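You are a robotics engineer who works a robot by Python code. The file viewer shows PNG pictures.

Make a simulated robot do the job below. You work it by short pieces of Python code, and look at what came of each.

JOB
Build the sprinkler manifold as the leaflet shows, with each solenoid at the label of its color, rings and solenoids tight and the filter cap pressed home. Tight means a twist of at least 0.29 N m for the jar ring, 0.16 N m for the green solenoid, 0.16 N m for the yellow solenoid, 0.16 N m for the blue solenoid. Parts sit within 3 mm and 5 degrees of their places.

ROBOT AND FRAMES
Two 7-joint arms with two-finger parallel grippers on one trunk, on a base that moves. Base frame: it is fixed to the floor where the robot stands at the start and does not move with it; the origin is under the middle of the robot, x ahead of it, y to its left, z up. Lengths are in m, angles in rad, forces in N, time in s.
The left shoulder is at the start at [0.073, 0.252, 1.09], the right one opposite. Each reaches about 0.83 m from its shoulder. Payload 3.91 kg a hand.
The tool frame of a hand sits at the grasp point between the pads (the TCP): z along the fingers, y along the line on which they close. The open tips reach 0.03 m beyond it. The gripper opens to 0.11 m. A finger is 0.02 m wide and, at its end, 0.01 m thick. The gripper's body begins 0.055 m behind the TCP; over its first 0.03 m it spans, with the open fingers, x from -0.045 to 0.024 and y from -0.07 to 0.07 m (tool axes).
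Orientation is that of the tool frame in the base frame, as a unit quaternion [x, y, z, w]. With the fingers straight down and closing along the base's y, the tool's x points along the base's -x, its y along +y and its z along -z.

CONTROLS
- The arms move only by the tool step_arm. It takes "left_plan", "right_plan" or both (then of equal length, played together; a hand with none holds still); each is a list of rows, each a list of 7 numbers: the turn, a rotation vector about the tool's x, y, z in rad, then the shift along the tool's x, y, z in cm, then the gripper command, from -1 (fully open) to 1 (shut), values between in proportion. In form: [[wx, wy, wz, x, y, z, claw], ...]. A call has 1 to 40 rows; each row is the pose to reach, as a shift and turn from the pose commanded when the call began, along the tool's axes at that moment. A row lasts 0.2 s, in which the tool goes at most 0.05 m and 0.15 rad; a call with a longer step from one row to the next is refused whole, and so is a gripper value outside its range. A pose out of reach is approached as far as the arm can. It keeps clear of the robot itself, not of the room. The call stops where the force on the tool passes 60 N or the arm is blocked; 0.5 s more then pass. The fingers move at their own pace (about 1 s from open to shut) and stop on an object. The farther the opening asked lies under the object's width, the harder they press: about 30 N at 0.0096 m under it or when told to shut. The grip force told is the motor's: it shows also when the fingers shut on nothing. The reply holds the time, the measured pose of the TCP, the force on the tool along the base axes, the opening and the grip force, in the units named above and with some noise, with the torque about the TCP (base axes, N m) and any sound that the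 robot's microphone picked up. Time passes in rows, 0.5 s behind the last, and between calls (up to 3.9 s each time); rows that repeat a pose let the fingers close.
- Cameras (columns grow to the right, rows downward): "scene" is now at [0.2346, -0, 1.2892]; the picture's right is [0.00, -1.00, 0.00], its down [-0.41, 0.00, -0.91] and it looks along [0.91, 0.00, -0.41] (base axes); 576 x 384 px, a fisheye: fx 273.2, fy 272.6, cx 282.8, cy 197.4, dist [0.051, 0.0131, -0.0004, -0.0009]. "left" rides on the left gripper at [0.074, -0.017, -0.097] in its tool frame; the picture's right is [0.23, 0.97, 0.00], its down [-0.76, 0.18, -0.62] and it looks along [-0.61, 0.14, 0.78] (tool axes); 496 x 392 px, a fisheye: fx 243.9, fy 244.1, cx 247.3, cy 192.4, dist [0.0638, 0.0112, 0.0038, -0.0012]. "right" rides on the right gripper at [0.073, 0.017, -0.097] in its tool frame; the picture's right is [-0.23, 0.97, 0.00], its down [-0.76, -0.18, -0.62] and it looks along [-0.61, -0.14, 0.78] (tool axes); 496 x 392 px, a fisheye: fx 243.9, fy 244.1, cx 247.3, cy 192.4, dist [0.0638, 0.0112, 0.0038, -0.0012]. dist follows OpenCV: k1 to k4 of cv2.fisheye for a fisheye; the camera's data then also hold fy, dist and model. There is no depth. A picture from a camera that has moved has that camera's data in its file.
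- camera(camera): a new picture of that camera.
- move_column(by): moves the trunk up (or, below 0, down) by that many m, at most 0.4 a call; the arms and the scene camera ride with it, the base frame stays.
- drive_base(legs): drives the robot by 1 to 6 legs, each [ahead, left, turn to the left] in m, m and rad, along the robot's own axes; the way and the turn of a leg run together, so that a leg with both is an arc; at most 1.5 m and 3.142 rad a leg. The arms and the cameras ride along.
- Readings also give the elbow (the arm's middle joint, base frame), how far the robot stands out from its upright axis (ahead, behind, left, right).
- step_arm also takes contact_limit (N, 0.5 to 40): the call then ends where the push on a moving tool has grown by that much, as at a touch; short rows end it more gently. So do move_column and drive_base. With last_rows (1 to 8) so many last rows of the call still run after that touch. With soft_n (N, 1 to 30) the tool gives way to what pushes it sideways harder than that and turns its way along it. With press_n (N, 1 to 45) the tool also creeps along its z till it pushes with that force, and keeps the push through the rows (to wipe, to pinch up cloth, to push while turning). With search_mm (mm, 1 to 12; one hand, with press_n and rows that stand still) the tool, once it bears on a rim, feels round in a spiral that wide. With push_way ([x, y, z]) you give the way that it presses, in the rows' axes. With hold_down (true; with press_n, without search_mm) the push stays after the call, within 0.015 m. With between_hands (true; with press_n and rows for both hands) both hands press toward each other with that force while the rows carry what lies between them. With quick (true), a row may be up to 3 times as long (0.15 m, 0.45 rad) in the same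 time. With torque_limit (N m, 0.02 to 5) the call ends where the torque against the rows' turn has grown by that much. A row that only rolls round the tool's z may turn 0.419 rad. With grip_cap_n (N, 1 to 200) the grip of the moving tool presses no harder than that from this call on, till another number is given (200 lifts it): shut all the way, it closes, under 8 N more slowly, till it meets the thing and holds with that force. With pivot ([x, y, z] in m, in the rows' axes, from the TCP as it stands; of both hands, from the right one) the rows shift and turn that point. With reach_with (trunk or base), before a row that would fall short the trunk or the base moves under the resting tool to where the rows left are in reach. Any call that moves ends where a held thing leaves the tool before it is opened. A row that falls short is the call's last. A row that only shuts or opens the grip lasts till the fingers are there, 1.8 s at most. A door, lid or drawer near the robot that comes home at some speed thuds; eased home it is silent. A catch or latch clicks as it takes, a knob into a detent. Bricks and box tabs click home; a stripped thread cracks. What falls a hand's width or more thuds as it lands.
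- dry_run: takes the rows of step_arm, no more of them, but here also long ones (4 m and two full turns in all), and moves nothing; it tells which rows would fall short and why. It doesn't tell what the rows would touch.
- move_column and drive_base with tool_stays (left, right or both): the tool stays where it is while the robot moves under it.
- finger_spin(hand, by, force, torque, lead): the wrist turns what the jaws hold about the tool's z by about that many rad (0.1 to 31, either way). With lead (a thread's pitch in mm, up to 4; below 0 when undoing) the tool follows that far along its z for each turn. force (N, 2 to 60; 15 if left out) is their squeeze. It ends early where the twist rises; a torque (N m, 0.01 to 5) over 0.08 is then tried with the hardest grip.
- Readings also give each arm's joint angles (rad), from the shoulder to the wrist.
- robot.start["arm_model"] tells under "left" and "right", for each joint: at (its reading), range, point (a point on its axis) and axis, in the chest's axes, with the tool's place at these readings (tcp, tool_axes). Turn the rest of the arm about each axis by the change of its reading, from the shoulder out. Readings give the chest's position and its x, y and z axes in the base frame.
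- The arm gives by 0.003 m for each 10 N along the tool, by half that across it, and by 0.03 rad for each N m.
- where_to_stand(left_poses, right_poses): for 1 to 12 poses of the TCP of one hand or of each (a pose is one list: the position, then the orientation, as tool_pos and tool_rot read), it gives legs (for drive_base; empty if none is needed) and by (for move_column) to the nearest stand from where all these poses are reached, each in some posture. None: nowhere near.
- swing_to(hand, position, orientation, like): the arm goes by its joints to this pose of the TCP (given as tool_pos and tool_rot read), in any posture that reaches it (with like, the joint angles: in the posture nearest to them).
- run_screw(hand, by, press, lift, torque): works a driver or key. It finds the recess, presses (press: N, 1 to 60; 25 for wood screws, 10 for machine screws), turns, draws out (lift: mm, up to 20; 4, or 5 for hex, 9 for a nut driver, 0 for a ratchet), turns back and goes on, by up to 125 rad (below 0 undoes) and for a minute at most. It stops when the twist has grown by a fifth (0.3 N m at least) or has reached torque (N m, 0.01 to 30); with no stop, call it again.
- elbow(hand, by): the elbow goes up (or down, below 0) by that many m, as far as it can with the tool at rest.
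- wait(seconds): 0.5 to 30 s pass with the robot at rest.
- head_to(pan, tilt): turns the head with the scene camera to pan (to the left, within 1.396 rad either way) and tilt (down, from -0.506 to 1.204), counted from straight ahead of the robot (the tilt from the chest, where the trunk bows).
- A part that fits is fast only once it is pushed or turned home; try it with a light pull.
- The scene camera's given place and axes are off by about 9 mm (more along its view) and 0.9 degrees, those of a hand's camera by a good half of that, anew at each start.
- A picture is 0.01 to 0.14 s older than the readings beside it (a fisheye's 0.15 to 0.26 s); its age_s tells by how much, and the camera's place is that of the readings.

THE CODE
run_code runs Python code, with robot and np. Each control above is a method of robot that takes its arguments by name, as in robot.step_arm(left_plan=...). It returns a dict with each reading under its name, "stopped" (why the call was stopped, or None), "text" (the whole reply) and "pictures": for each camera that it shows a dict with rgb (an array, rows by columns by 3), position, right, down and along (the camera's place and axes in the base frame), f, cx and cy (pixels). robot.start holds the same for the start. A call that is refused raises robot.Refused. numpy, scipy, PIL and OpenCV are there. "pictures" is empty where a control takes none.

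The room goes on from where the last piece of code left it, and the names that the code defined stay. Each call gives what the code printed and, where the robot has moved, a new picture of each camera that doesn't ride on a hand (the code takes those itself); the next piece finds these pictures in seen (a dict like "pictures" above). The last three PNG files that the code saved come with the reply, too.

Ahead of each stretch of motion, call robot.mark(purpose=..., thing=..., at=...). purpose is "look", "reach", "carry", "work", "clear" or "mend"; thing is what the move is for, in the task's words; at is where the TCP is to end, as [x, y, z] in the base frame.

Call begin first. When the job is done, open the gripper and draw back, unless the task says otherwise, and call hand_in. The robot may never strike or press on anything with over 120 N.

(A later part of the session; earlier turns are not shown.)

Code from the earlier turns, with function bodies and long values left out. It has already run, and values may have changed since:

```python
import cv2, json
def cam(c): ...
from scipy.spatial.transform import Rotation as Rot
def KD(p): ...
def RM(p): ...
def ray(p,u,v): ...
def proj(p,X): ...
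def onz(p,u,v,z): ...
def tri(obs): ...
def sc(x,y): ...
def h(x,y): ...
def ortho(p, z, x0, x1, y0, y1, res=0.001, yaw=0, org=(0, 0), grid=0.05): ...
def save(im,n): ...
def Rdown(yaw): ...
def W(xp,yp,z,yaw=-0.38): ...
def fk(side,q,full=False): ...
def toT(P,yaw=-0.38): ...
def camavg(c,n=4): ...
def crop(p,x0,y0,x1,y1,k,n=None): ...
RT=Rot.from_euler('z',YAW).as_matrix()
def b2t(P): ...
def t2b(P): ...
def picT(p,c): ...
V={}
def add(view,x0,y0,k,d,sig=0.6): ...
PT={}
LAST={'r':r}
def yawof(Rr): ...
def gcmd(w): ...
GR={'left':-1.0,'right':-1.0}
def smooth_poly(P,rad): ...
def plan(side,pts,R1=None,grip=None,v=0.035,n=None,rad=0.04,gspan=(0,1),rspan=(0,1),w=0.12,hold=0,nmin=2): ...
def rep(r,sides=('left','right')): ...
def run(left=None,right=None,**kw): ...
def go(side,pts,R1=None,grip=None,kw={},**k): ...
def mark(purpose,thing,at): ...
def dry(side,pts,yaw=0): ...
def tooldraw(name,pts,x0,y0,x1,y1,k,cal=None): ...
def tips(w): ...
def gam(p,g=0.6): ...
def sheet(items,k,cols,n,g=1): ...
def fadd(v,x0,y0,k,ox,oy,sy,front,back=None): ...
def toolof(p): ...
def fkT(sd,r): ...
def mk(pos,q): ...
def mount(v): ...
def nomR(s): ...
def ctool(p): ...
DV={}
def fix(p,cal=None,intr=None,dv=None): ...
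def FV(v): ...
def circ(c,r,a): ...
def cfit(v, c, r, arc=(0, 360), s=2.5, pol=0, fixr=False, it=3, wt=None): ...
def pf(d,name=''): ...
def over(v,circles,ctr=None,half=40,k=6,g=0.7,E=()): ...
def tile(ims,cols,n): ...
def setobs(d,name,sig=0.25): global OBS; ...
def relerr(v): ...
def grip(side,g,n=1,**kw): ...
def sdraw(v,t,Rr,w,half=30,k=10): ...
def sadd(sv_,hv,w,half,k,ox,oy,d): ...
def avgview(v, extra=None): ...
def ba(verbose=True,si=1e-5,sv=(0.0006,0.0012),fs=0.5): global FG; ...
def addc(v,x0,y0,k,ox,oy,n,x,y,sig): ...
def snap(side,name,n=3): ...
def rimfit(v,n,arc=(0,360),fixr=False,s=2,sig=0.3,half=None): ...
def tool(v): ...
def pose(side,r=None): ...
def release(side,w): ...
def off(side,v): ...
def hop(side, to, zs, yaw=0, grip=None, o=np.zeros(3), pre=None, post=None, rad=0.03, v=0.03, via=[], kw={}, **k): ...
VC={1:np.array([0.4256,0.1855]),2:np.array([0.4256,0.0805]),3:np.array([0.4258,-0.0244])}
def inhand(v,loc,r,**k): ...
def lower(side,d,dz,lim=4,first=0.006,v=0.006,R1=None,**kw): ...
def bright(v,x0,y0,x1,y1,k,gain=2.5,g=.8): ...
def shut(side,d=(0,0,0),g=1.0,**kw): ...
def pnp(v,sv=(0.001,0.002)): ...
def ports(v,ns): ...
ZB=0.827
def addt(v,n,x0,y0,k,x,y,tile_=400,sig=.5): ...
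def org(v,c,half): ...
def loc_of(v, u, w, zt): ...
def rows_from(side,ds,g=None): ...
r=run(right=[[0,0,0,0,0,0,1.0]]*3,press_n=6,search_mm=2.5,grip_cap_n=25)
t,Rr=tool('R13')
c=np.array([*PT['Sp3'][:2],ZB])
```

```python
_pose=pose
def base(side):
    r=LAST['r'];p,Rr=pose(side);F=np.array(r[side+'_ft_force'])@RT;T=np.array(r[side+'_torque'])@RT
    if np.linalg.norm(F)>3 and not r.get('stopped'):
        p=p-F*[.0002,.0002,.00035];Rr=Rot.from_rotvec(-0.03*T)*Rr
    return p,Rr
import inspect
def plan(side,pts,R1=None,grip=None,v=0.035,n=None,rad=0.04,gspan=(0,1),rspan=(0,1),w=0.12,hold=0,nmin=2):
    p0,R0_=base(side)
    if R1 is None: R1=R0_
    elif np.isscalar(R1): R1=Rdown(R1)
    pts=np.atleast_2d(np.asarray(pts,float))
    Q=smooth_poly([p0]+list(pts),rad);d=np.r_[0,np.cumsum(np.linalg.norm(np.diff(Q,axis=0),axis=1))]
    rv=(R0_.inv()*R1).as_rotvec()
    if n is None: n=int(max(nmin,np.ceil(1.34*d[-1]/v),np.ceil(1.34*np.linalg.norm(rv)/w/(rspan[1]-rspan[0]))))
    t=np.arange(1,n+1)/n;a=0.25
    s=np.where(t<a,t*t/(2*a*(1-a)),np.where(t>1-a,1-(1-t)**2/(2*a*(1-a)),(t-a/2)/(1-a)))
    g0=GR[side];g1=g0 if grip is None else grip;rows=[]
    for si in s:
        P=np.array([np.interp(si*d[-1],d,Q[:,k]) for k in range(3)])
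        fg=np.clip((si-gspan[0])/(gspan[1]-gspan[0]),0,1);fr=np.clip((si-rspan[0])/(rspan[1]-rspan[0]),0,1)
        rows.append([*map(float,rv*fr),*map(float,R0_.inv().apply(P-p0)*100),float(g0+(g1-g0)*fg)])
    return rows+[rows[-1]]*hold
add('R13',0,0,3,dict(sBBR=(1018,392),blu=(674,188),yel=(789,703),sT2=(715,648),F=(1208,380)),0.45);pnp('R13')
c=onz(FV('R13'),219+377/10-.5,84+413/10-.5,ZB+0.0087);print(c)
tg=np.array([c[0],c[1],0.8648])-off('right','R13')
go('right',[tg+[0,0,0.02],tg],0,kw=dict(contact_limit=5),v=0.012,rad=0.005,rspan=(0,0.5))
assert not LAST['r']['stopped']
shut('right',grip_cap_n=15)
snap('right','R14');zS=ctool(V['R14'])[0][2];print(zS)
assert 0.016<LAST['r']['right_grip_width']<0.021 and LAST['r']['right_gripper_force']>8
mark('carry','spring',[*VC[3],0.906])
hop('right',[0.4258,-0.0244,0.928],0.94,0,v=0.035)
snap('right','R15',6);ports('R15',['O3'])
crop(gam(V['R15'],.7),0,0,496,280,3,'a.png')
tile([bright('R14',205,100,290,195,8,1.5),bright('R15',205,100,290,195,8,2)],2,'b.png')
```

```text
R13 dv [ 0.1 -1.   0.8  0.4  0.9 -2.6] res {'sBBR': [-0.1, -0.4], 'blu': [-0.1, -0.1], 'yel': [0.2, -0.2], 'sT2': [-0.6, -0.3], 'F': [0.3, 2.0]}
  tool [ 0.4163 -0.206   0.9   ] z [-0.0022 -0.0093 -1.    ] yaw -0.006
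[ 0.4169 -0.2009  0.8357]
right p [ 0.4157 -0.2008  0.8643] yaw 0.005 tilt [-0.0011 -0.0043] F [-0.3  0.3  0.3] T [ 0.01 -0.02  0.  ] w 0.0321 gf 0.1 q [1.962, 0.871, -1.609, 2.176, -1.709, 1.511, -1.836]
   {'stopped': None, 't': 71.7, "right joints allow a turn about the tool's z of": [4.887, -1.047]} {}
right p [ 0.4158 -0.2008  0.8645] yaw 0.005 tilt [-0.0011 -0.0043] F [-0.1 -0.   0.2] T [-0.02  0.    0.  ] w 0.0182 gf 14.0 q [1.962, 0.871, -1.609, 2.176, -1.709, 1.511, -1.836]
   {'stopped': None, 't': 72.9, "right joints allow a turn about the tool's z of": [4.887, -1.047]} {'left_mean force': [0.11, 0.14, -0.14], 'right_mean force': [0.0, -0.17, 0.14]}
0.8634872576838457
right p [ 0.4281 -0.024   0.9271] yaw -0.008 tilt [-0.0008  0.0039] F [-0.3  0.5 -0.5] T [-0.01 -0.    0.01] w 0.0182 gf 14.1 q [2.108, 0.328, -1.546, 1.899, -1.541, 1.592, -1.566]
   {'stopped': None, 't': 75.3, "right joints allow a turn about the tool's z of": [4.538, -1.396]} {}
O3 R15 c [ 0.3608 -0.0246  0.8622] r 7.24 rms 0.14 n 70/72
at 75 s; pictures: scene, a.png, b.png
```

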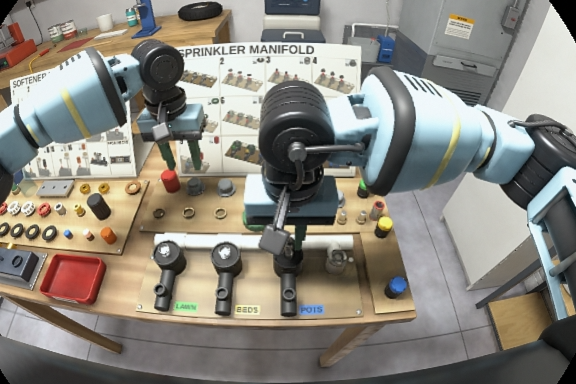

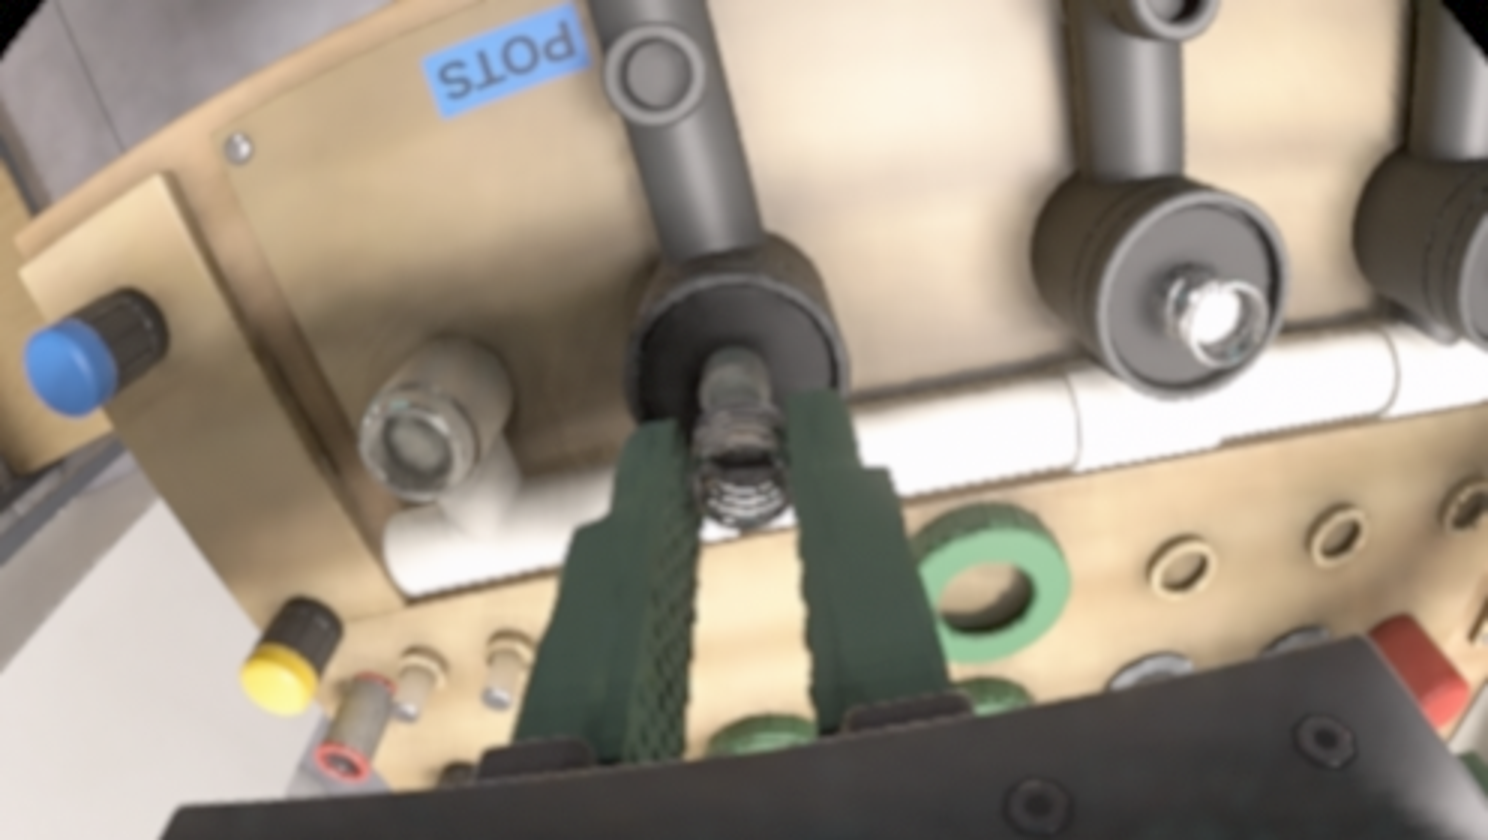

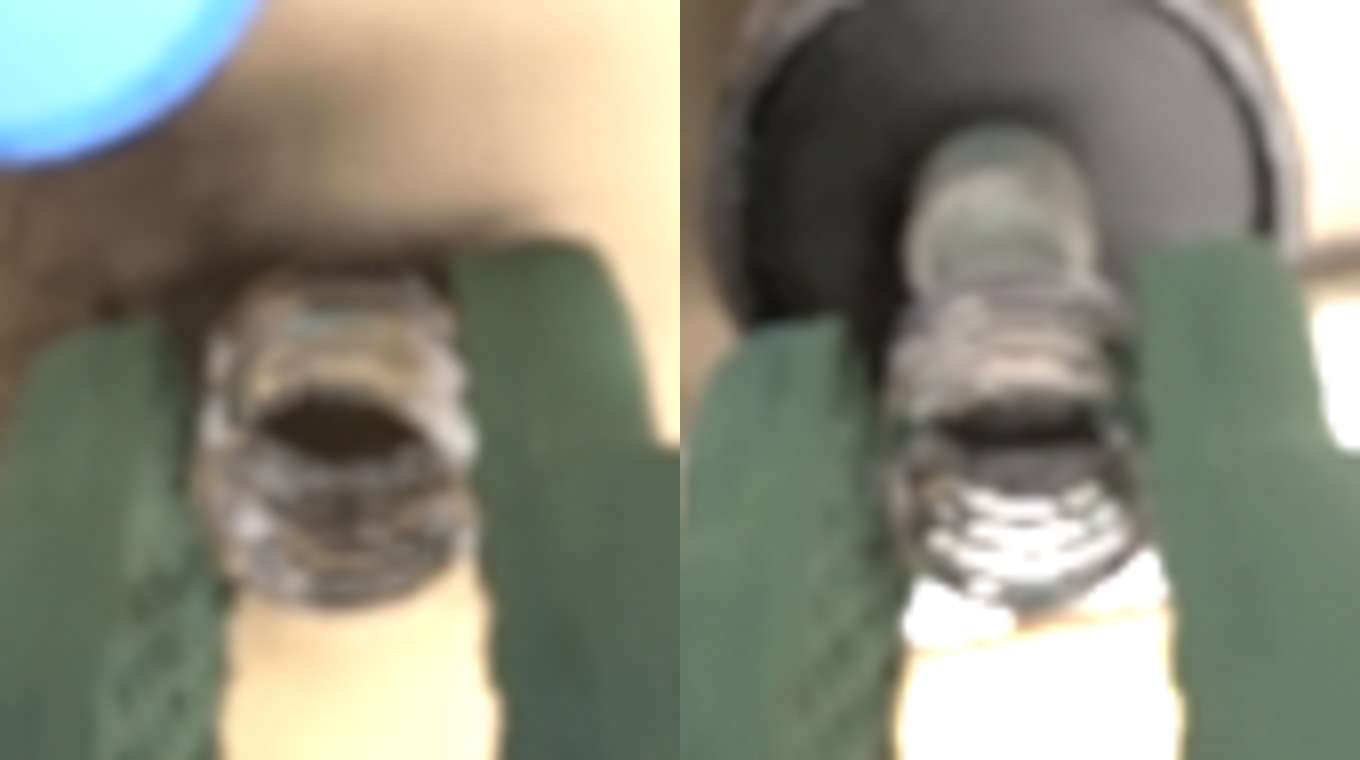

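```python
add('R15',0,0,3,dict(sBFR=(238,146),K2=(1213,316),P2=(497,694),P3=(406,710),yel=(276,689),scr=(343,763),blu=(62,371),G1=(986,595)),0.5)
t,Rr=pnp('R15')
loc=loc_of('R14',205+339/8-.5,100+436/8-.5,0.0282);print('spring in hand',loc)
d1=pf(cfit('R15',[.426,-.0243,.8675],0.0073,pol=-1,s=2.2,arc=(100,260),fixr=True),'boss base')
d2=pf(cfit('R15',[.4257,-.0243,.871],0.0224,pol=1,s=2,arc=(95,265)),'rim')
sp=t+Rr.apply([loc[0],loc[1],.037]);print('spring bottom',sp)
d=d1['c']-sp+[-0.0008,0.0001,0];print(d)
assert np.hypot(*d[:2])<0.006 and d1['n']>20
lower('right',d[:2],0.0255,lim=7,first=0.005,v=0.005)
snap('right','R16');print(ctool(V['R16'])[0])
tile([bright('R15',195,90,300,195,7,2),bright('R16',195,90,300,195,7,2)],2,'b.png')
```

```text
R15 dv [-0.2  0.6  1.  -4.4 -0.9  0.9] res {'O3': [0.3, -0.2], 'sBFR': [-0.1, 1.0], 'K2': [-0.8, -0.7], 'P2': [0.5, 1.0], 'P3': [0.2, 0.3], 'yel': [-0.9, -0.6], 'scr': [-0.1, -0.7], 'blu': [-0.4, 0.9], 'G1': [-0.2, 0.5]}
  tool [ 0.4279 -0.0236  0.9277] z [-0.001  -0.0011 -1.    ] yaw -0.005
spring in hand [-0.0011 -0.0007  0.0282]
boss base R15 c [ 0.4257 -0.0253  0.8675] r 7.30 rms 0.19 n 27/32
rim R15 c [ 0.425  -0.0246  0.871 ] r 21.98 rms 0.15 n 30/34
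spring bottom [ 0.429  -0.0243  0.8907]
[-0.0041 -0.0009 -0.0232]
right p [ 0.4243 -0.024   0.9146] yaw -0.006 tilt [-0.0024  0.0015] F [-1.1 -0.4 -0.2] T [0.02 0.01 0.  ] w 0.0181 gf 13.5 q [2.087, 0.333, -1.562, 1.918, -1.567, 1.578, -1.552]
   {'stopped': "stopped in row 7 (right hand): the force on the tool changed by as much as was asked; the commanded pose now lies on the row's line, as far along as the tool got", 't': 77.2, "right joints allow a turn about the tool's z of": [4.538, -1.396], 'stopped in row 7 (right hand)': "the force on the tool changed by as much as was asked; the commanded pose now lies on the row's line, as far along as the tool got"} {}
[ 0.4243 -0.0241  0.9138]
at 77 s; pictures: scene, b.png
```

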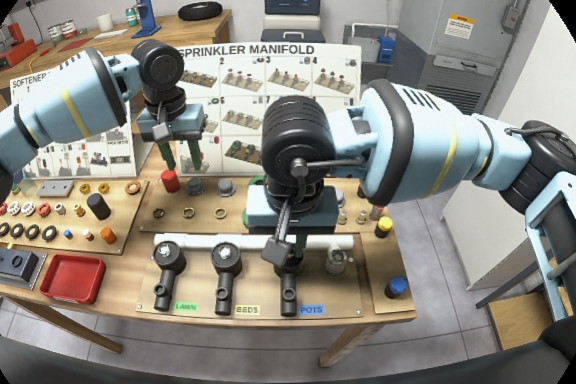

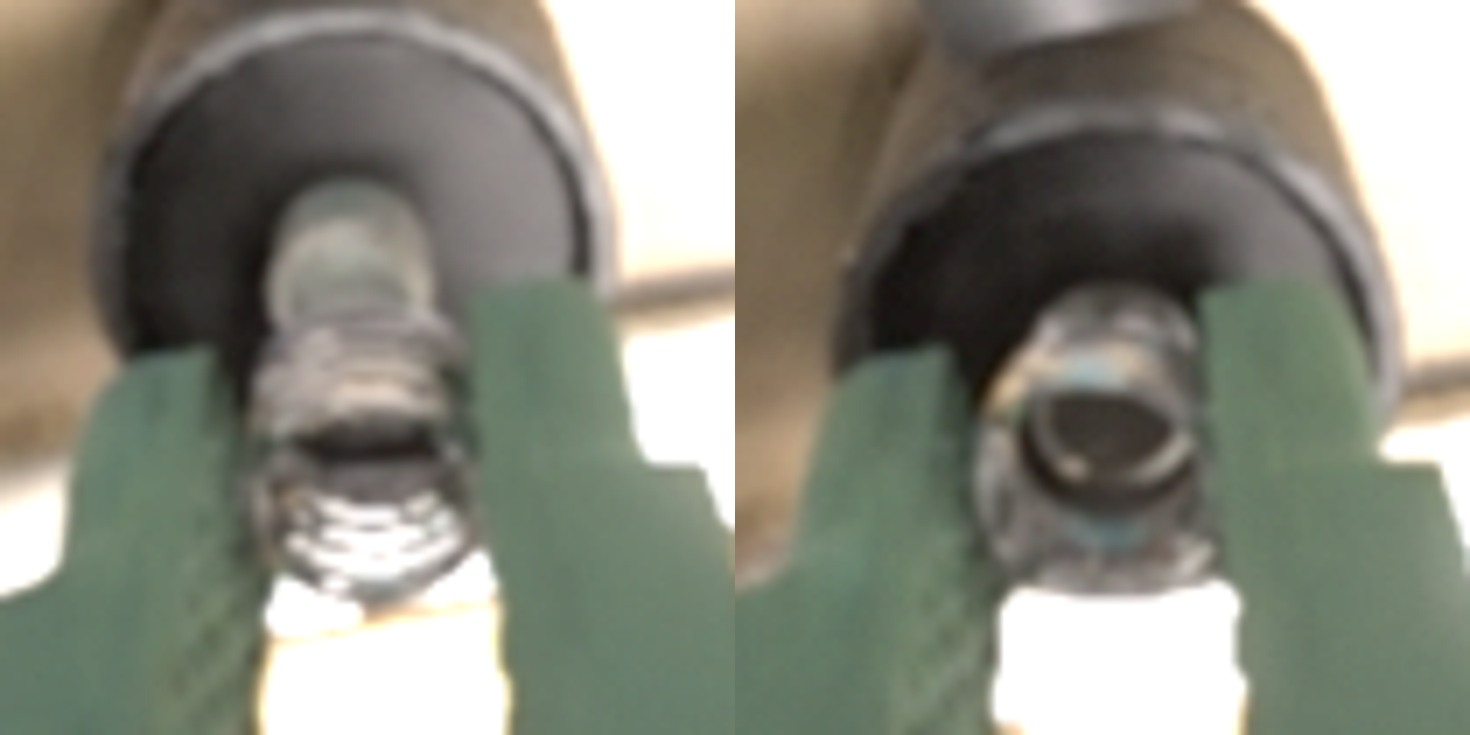

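```python
snap('right','R16',12);ports('R16',['O3']);t,Rr=pnp('R16')
pf(cfit('R16',[.4257,-.0243,.871],0.0224,pol=1,s=2,arc=(95,265)),'rim')
def springpts(v,x,y,z,th,h=0.017,ro=.0094,ri=.0078):
    t,Rr=tool(v);Q=Rot.from_rotvec([0,th,0]);a=np.linspace(0,6.283,48);out=[]
    for dz,r_ in((h/2,ro),(h/2,ri),(-h/2,ro),(-h/2,ri)):
        out.append(proj(FV(v),t+Rr.apply(np.array([x,y,z])+Q.apply(np.stack([r_*np.cos(a),r_*np.sin(a),np.full_like(a,dz)],1)))))
    return out
def drawpts(im,sets,x0,y0,k):
    im=im.copy()
    for U,col in zip(sets,[(255,0,255),(255,0,0),(0,255,255),(0,255,0),(255,255,0),(255,128,0)]):
        for q in U: cv2.circle(im,(int(round((q[0]+.5-x0)*k-.5)),int(round((q[1]+.5-y0)*k-.5))),1,col,-1)
    return im
im=bright('R16',222,122,274,184,14,2.2)
k3=d1['c'];bs=[proj(FV('R16'),circ(k3+[0,0,dz],.0072,np.linspace(0,6.28,48))) for dz in(0,.0095)]
tile([im,drawpts(im,springpts('R16',-.002,-.0007,.028,-0.33)+bs,222,122,14)],2,'a.png')
```

```text
O3 R16 c [ 0.3609 -0.0234  0.8622] r 7.36 rms 0.15 n 72/72
R16 dv [-0.3 -1.   0.1 -0.5  0.1 -0. ] res {'O3': [-0.0, -0.0]}
  tool [ 0.424  -0.0252  0.9139] z [-0.0027  0.0018 -1.    ] yaw -0.005
rim R16 c [ 0.4255 -0.0241  0.871 ] r 21.87 rms 0.24 n 23/34
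at 77 s; pictures: a.png
```

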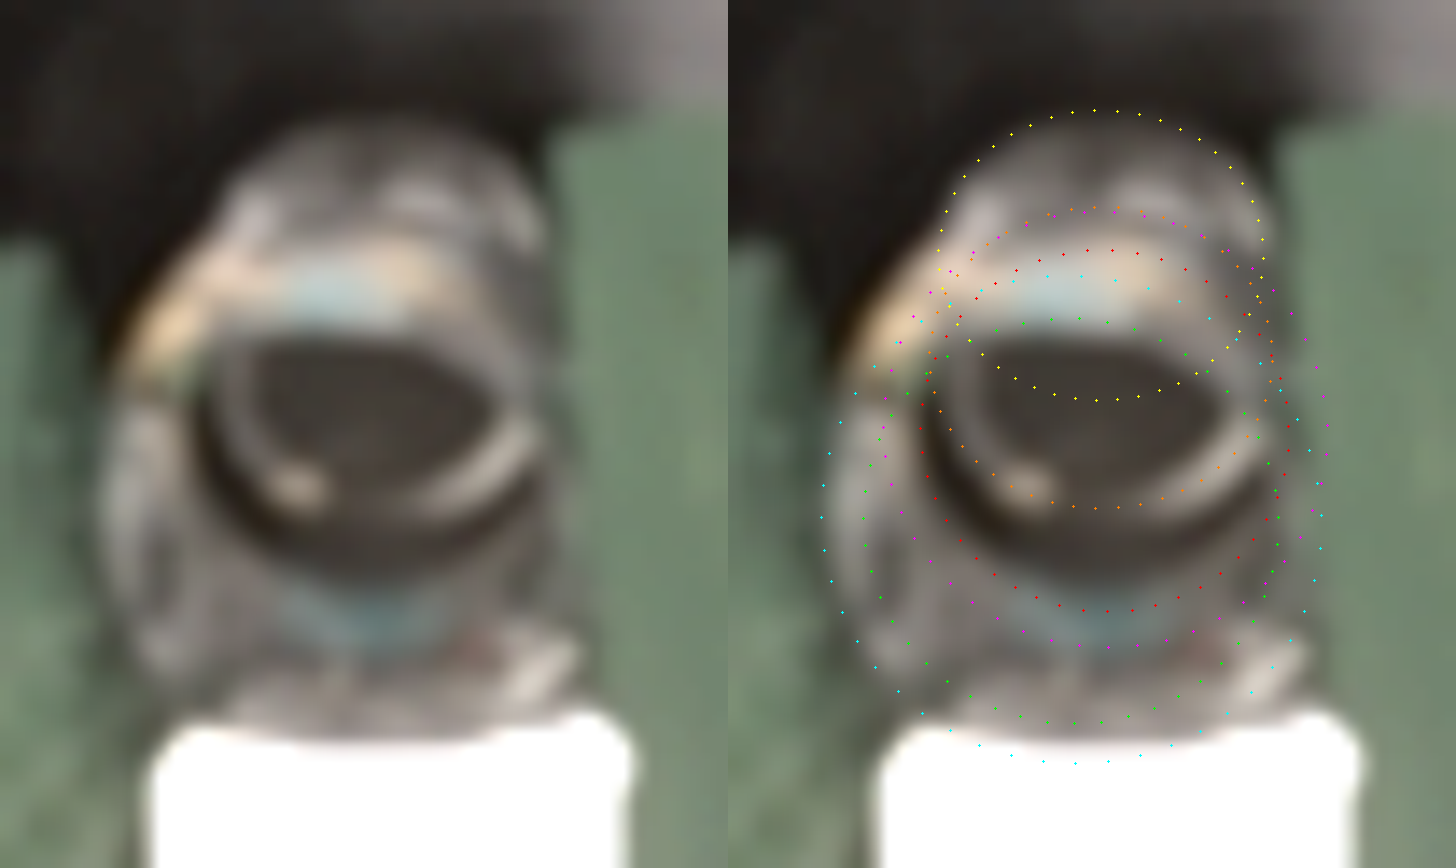

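```python
th=-0.27;bl=np.array([-0.004,-0.0007,0.0355])
R1=Rdown(0)*Rot.from_rotvec([0,-th,0]);print(R1.apply([0,0,1]),(R1*Rot.from_rotvec([0,th,0])).apply([0,0,1]))
b0=t+Rr.apply(bl);b1=np.array([0.4261,-0.0252,0.8805]);print(b0)
p0,R0_=pose('right');rows=[];rv=(R0_.inv()*R1).as_rotvec()
for s_,lift in((0.08,0.7),(0.35,1),(0.7,1),(0.92,1),(1,1)):
    Ri=Rr*Rot.from_rotvec(rv*s_);b=b0+(b1-b0)*[s_,s_,lift];P=b-Ri.apply(bl)
    rows.append([*map(float,rv*s_),*map(float,R0_.inv().apply(P-t)*100),1.0])
mark('mend','spring',P)
print(robot.dry_run(right_plan=rows)['text'])
run(right=rows)
snap('right','R17',10);t,Rr=tool('R17');print(t,t+Rr.apply(bl))
crop(gam(V['R17'],.7),0,0,496,280,3,'b.png')
im=bright('R17',222,122,274,184,14,2.2)
bs=[proj(FV('R17'),circ(np.array([.4261,-.0252,.8675])+[0,0,dz],.0072,np.linspace(0,6.28,48))) for dz in(0,.0095)]
tile([im,drawpts(im,springpts('R17',-.0017,-.0007,.0273,th)+bs,222,122,14)],2,'a.png')
```

```text
[-0.2667  0.     -0.9638] [ 0.  0. -1.]
[ 0.4279 -0.0258  0.8784]
every row is in reach
right p [ 0.4292 -0.024   0.9158] yaw 0.003 tilt [-0.2683  0.0016] F [ 0.1  0.2 -0.6] T [-0.01  0.04  0.02] w 0.0181 gf 14.0 q [2.035, 0.298, -1.513, 1.705, -1.347, 1.658, -1.723]
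   {'stopped': None, 't': 78.4, "right joints allow a turn about the tool's z of": [5.411, -1.222]} {}
[ 0.4302 -0.0242  0.9154] [ 0.4245 -0.0248  0.8802]
at 78 s; pictures: scene, b.png, a.png
```

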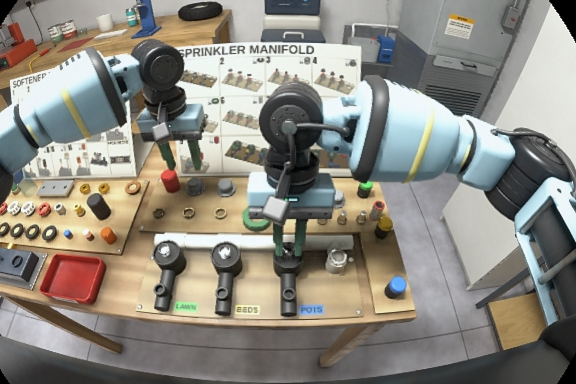

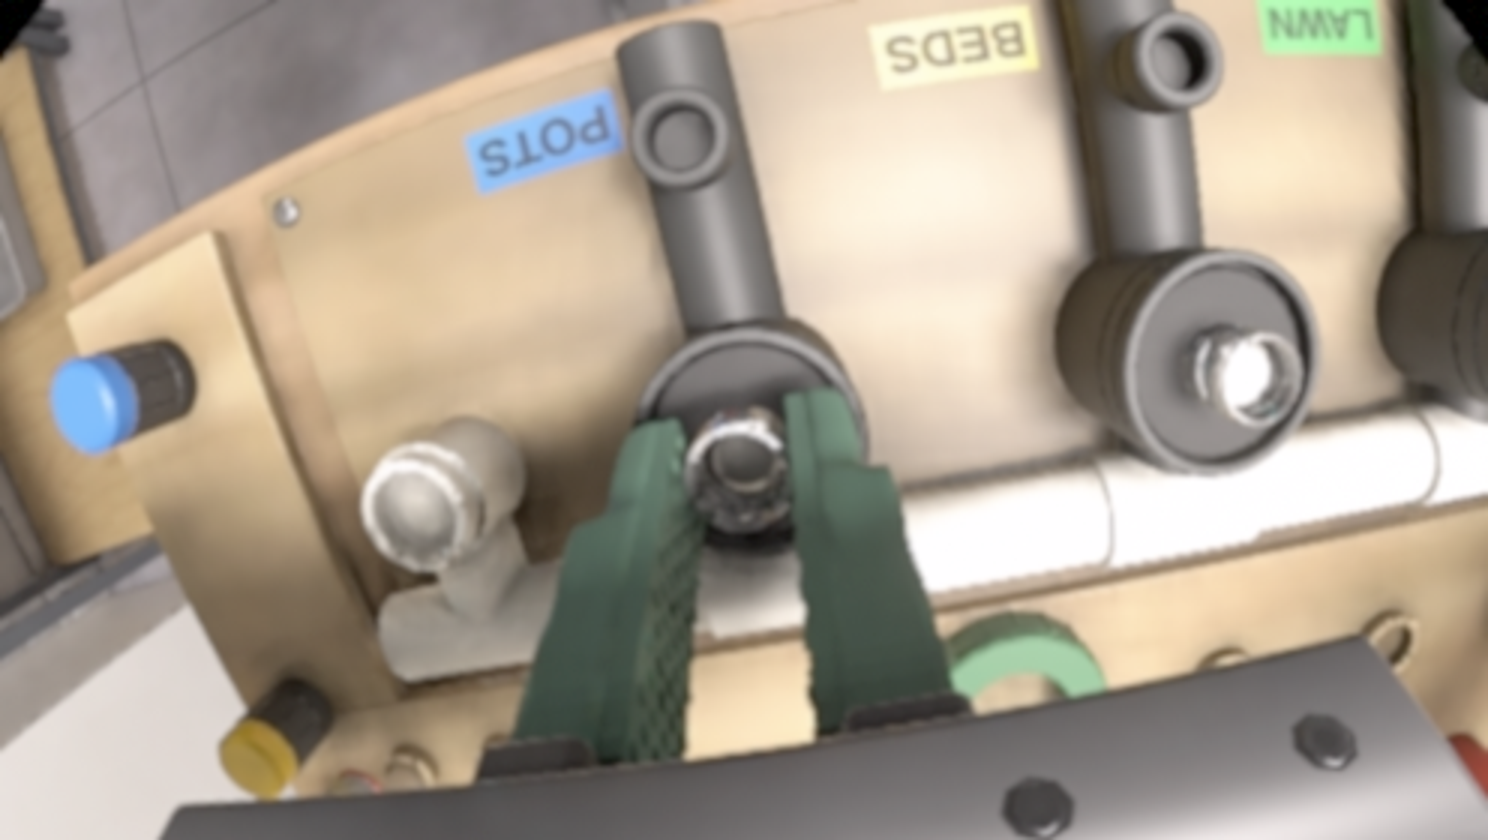

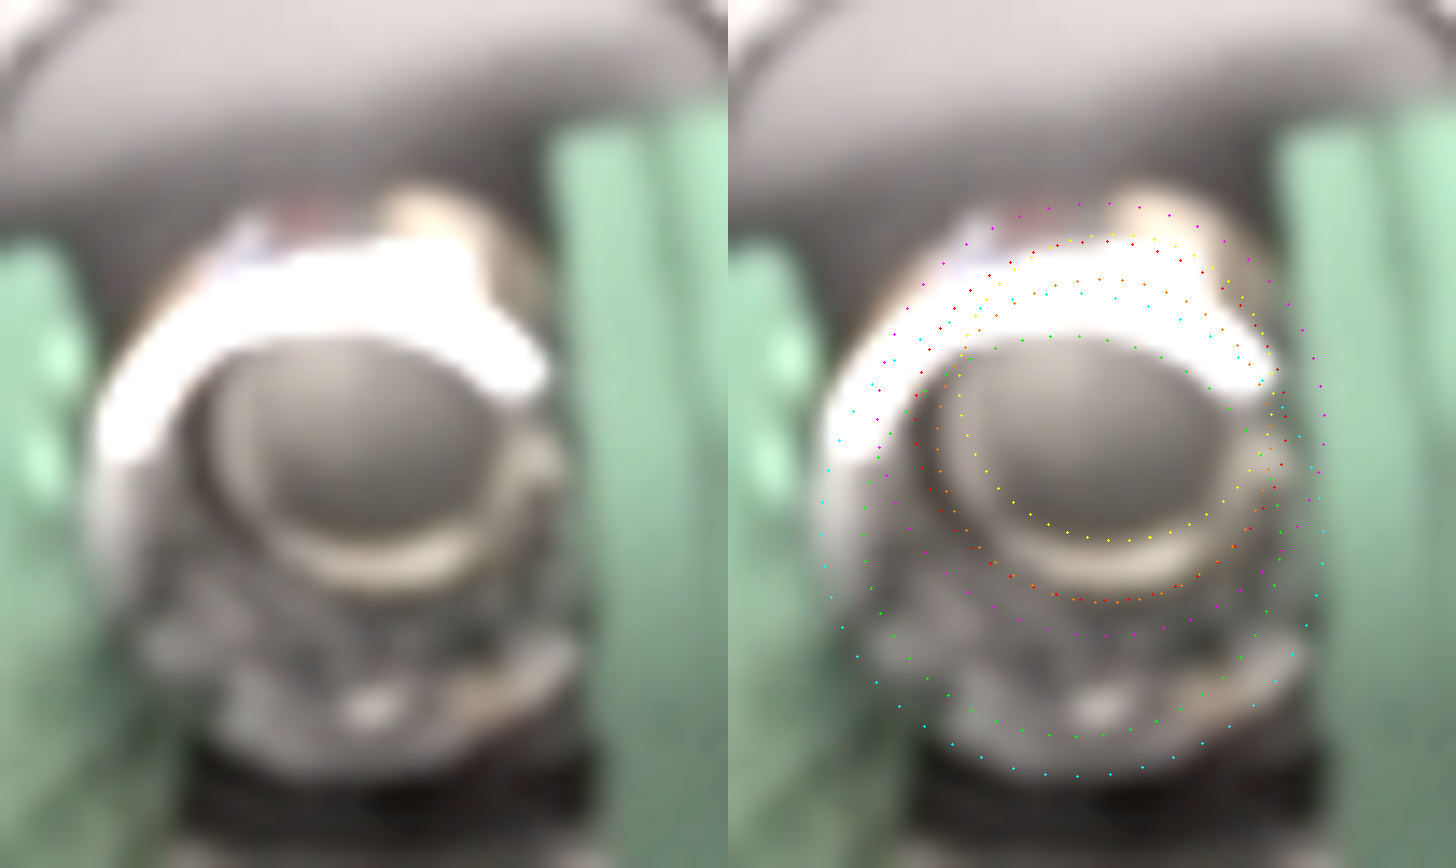

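```python
mark('carry','spring',[0.4305,-0.0243,0.904])
d=np.array([0.0012,-0.0002,0])
run(right=rows_from('right',[d+[0,0,-z] for z in(0.0005,0.002,0.004,0.006,0.008,0.0095,0.011)]),contact_limit=4)
snap('right','R18',6);t,Rr=tool('R18');print(t,t+Rr.apply(bl))
tile([bright('R17',215,115,280,190,11,1.5),bright('R18',215,115,280,190,11,1.5)],2,'a.png')
```

```text
right p [ 0.4309 -0.0249  0.9114] yaw 0.003 tilt [-0.2664  0.0021] F [0.7 0.3 0.9] T [ 0.   -0.03  0.02] w 0.0181 gf 14.4 q [2.028, 0.3, -1.518, 1.707, -1.358, 1.653, -1.723]
   {'stopped': "stopped in row 5 (right hand): the force on the tool changed by as much as was asked; the commanded pose now lies on the row's line, as far along as the tool got", 't': 79.9, "right joints allow a turn about the tool's z of": [5.411, -1.222], 'stopped in row 5 (right hand)': "the force on the tool changed by as much as was asked; the commanded pose now lies on the row's line, as far along as the tool got"} {}
[ 0.4308 -0.0238  0.9112] [ 0.4252 -0.0244  0.8759]
at 80 s; pictures: scene, a.png
```

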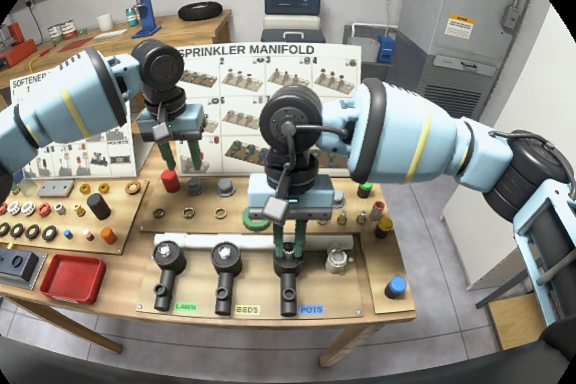

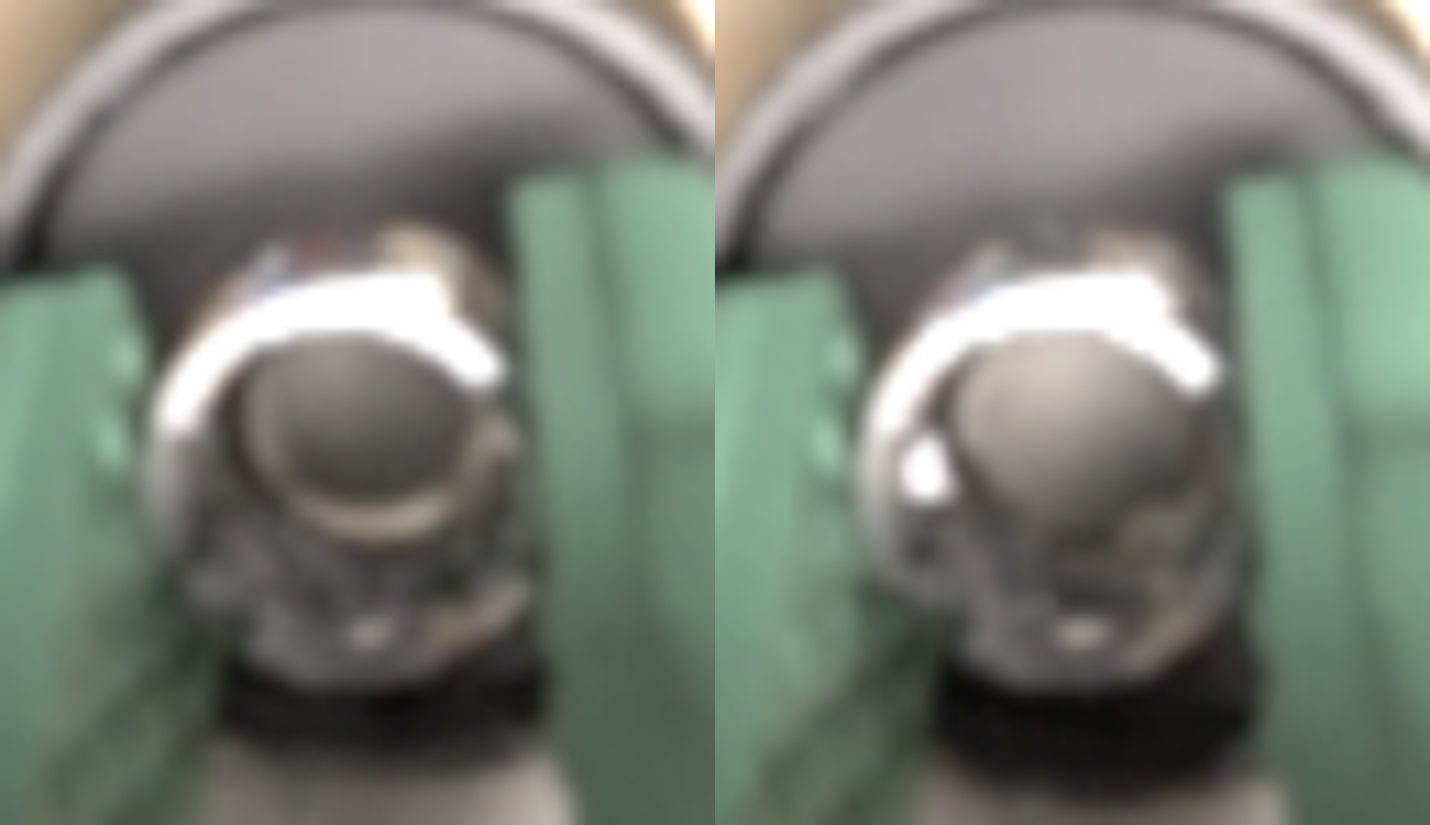

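```python
release('right',0.0235)
snap('right','R19',6)
tile([bright('R18',215,115,280,190,11,1.5),bright('R19',215,115,280,190,11,1.5)],2,'a.png')
```

```text
right p [ 0.4309 -0.025   0.9113] yaw 0.003 tilt [-0.2664  0.0021] F [-0.5 -0.1  0.7] T [-0.01  0.02  0.01] w 0.0231 gf 0.0 q [2.028, 0.3, -1.518, 1.707, -1.356, 1.653, -1.723]
   {'stopped': None, 't': 81.1, "right joints allow a turn about the tool's z of": [5.411, -1.222]} {'left_mean force': [-0.13, 0.01, -0.08], 'right_mean force': [-0.07, 0.13, -0.24]}
at 81 s; pictures: scene, a.png
```

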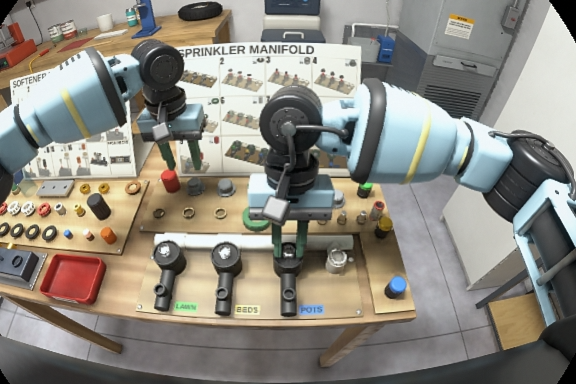

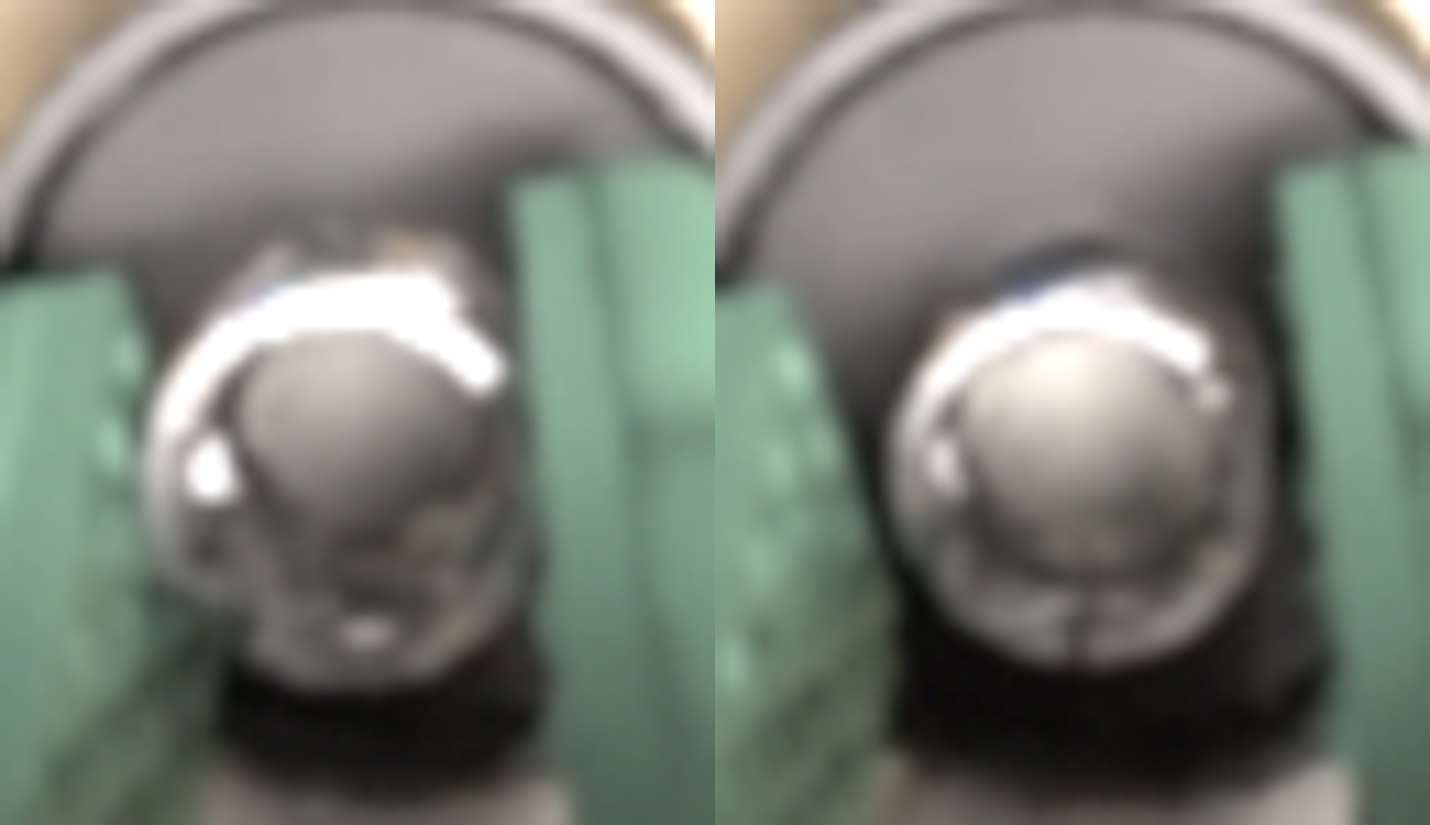

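```python
snap('left','L21');DV['L21']=DV['L20'].copy()
add('L21',0,0,3,dict(sTFL=(1183,89),sO2=(1093,508)),0.45)
ims=[]
for v,n in(('L21','B1'),('L21','B2'),('L15','B2'),('L14','B3'),('L15','B3'),('L3','B2')):
    c=PT[n].copy();c[2]=0.848
    ims.append(over(v,[(c,0.0145),([c[0],c[1],.830],0.0145),([c[0],c[1],.830],0.0215)],ctr=c-[0,0,.01],half=40,k=6,g=.6))
tile(ims,3,'a.png')
ims=[]
for v,n in(('L21','G2'),('L15','G1'),('L14','G1'),('L7','G1'),('R15','G1'),('L21','G3')):
    c=PT[n].copy();c[2]=0.842
    ims.append(over(v,[(c,0.0165),(c,0.029),([c[0],c[1],.827],0.030)],ctr=c-[0,0,.007],half=60,k=4,g=.6))
tile(ims,3,'b.png');print({n:PT[n] for n in('B1','B2','B3','G1','G2','G3')})
```

```text
{'B1': array([0.6144, 0.1767, 0.8481]), 'B2': array([0.6097, 0.1065, 0.8479]), 'B3': array([ 0.5783, -0.1298,  0.8478]), 'G1': array([0.5276, 0.0327, 0.8419]), 'G2': array([0.609 , 0.0286, 0.8419]), 'G3': array([ 0.61  , -0.056 ,  0.8422])}
at 81 s; pictures: a.png, b.png
```

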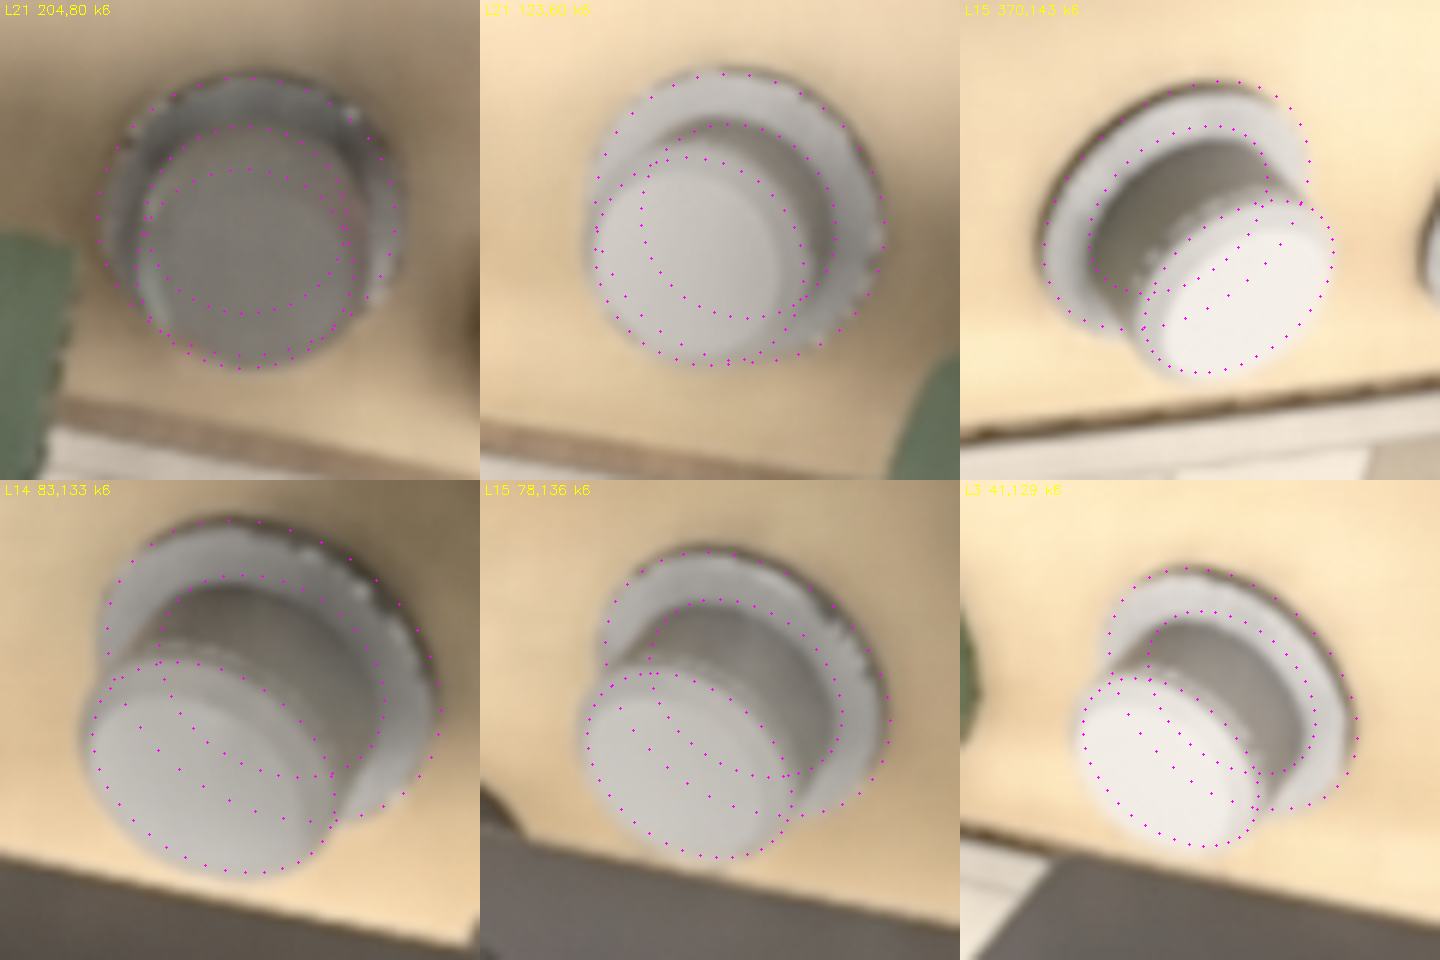

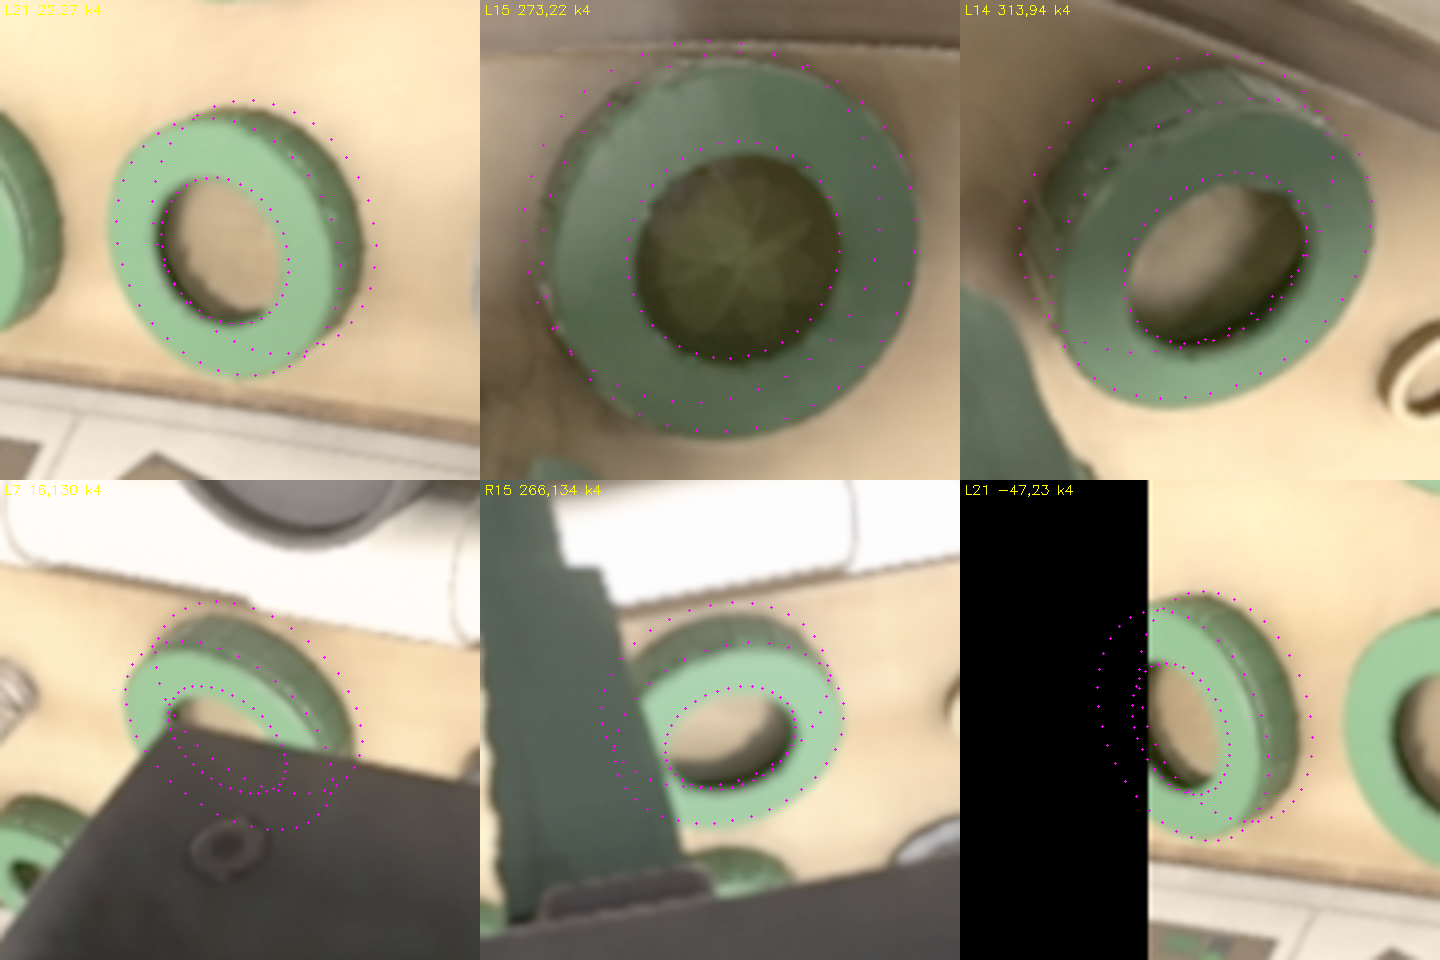

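```python
mark('reach','bonnet',[0.6144,0.177,0.866])
p0,_=pose('right')
rp=plan('right',[[p0[0],p0[1],0.955],[0.565,-0.125,0.955],[0.572,-0.129,0.935]],0,gcmd(0.044),n=11,gspan=(0,.5),rspan=(.2,.85),rad=.025)
lp=plan('left',[[0.6135,0.177,0.915],[0.6144,0.177,0.893]],0.45,gcmd(0.039),n=11,rspan=(0,.7))
run(lp,rp)
snap('left','L22');snap('right','R20');snap('scene','S8')
crop(gam(V['L22'],.8),0,0,496,280,3,'a.png');crop(gam(V['R20'],.8),0,0,496,280,3,'b.png');crop(gam(V['S8'],.7),140,225,320,315,8,'c.png')
```

```text
left p [0.6144 0.177  0.8932] yaw 0.452 tilt [-0.0008  0.0063] F [-0.4  0.4  1.2] T [0.01 0.   0.02] w 0.0398 gf 0.2 q [2.063, 0.485, -1.592, 1.304, 1.557, -1.539, 1.274]
right p [ 0.5723 -0.1292  0.9373] yaw 0.003 tilt [-0.0039 -0.0009] F [-0.1  0.3 -0.2] T [ 0.01 -0.    0.  ] w 0.0442 gf 0.0 q [2.107, 0.461, -1.525, 1.475, -1.555, 1.628, -2.129]
   {'stopped': None, 't': 84.0, "left joints allow a turn about the tool's z of": [4.189, -1.745], "right joints allow a turn about the tool's z of": [5.061, -0.873]} {}
at 84 s; pictures: scene, a.png, b.png, c.png
```

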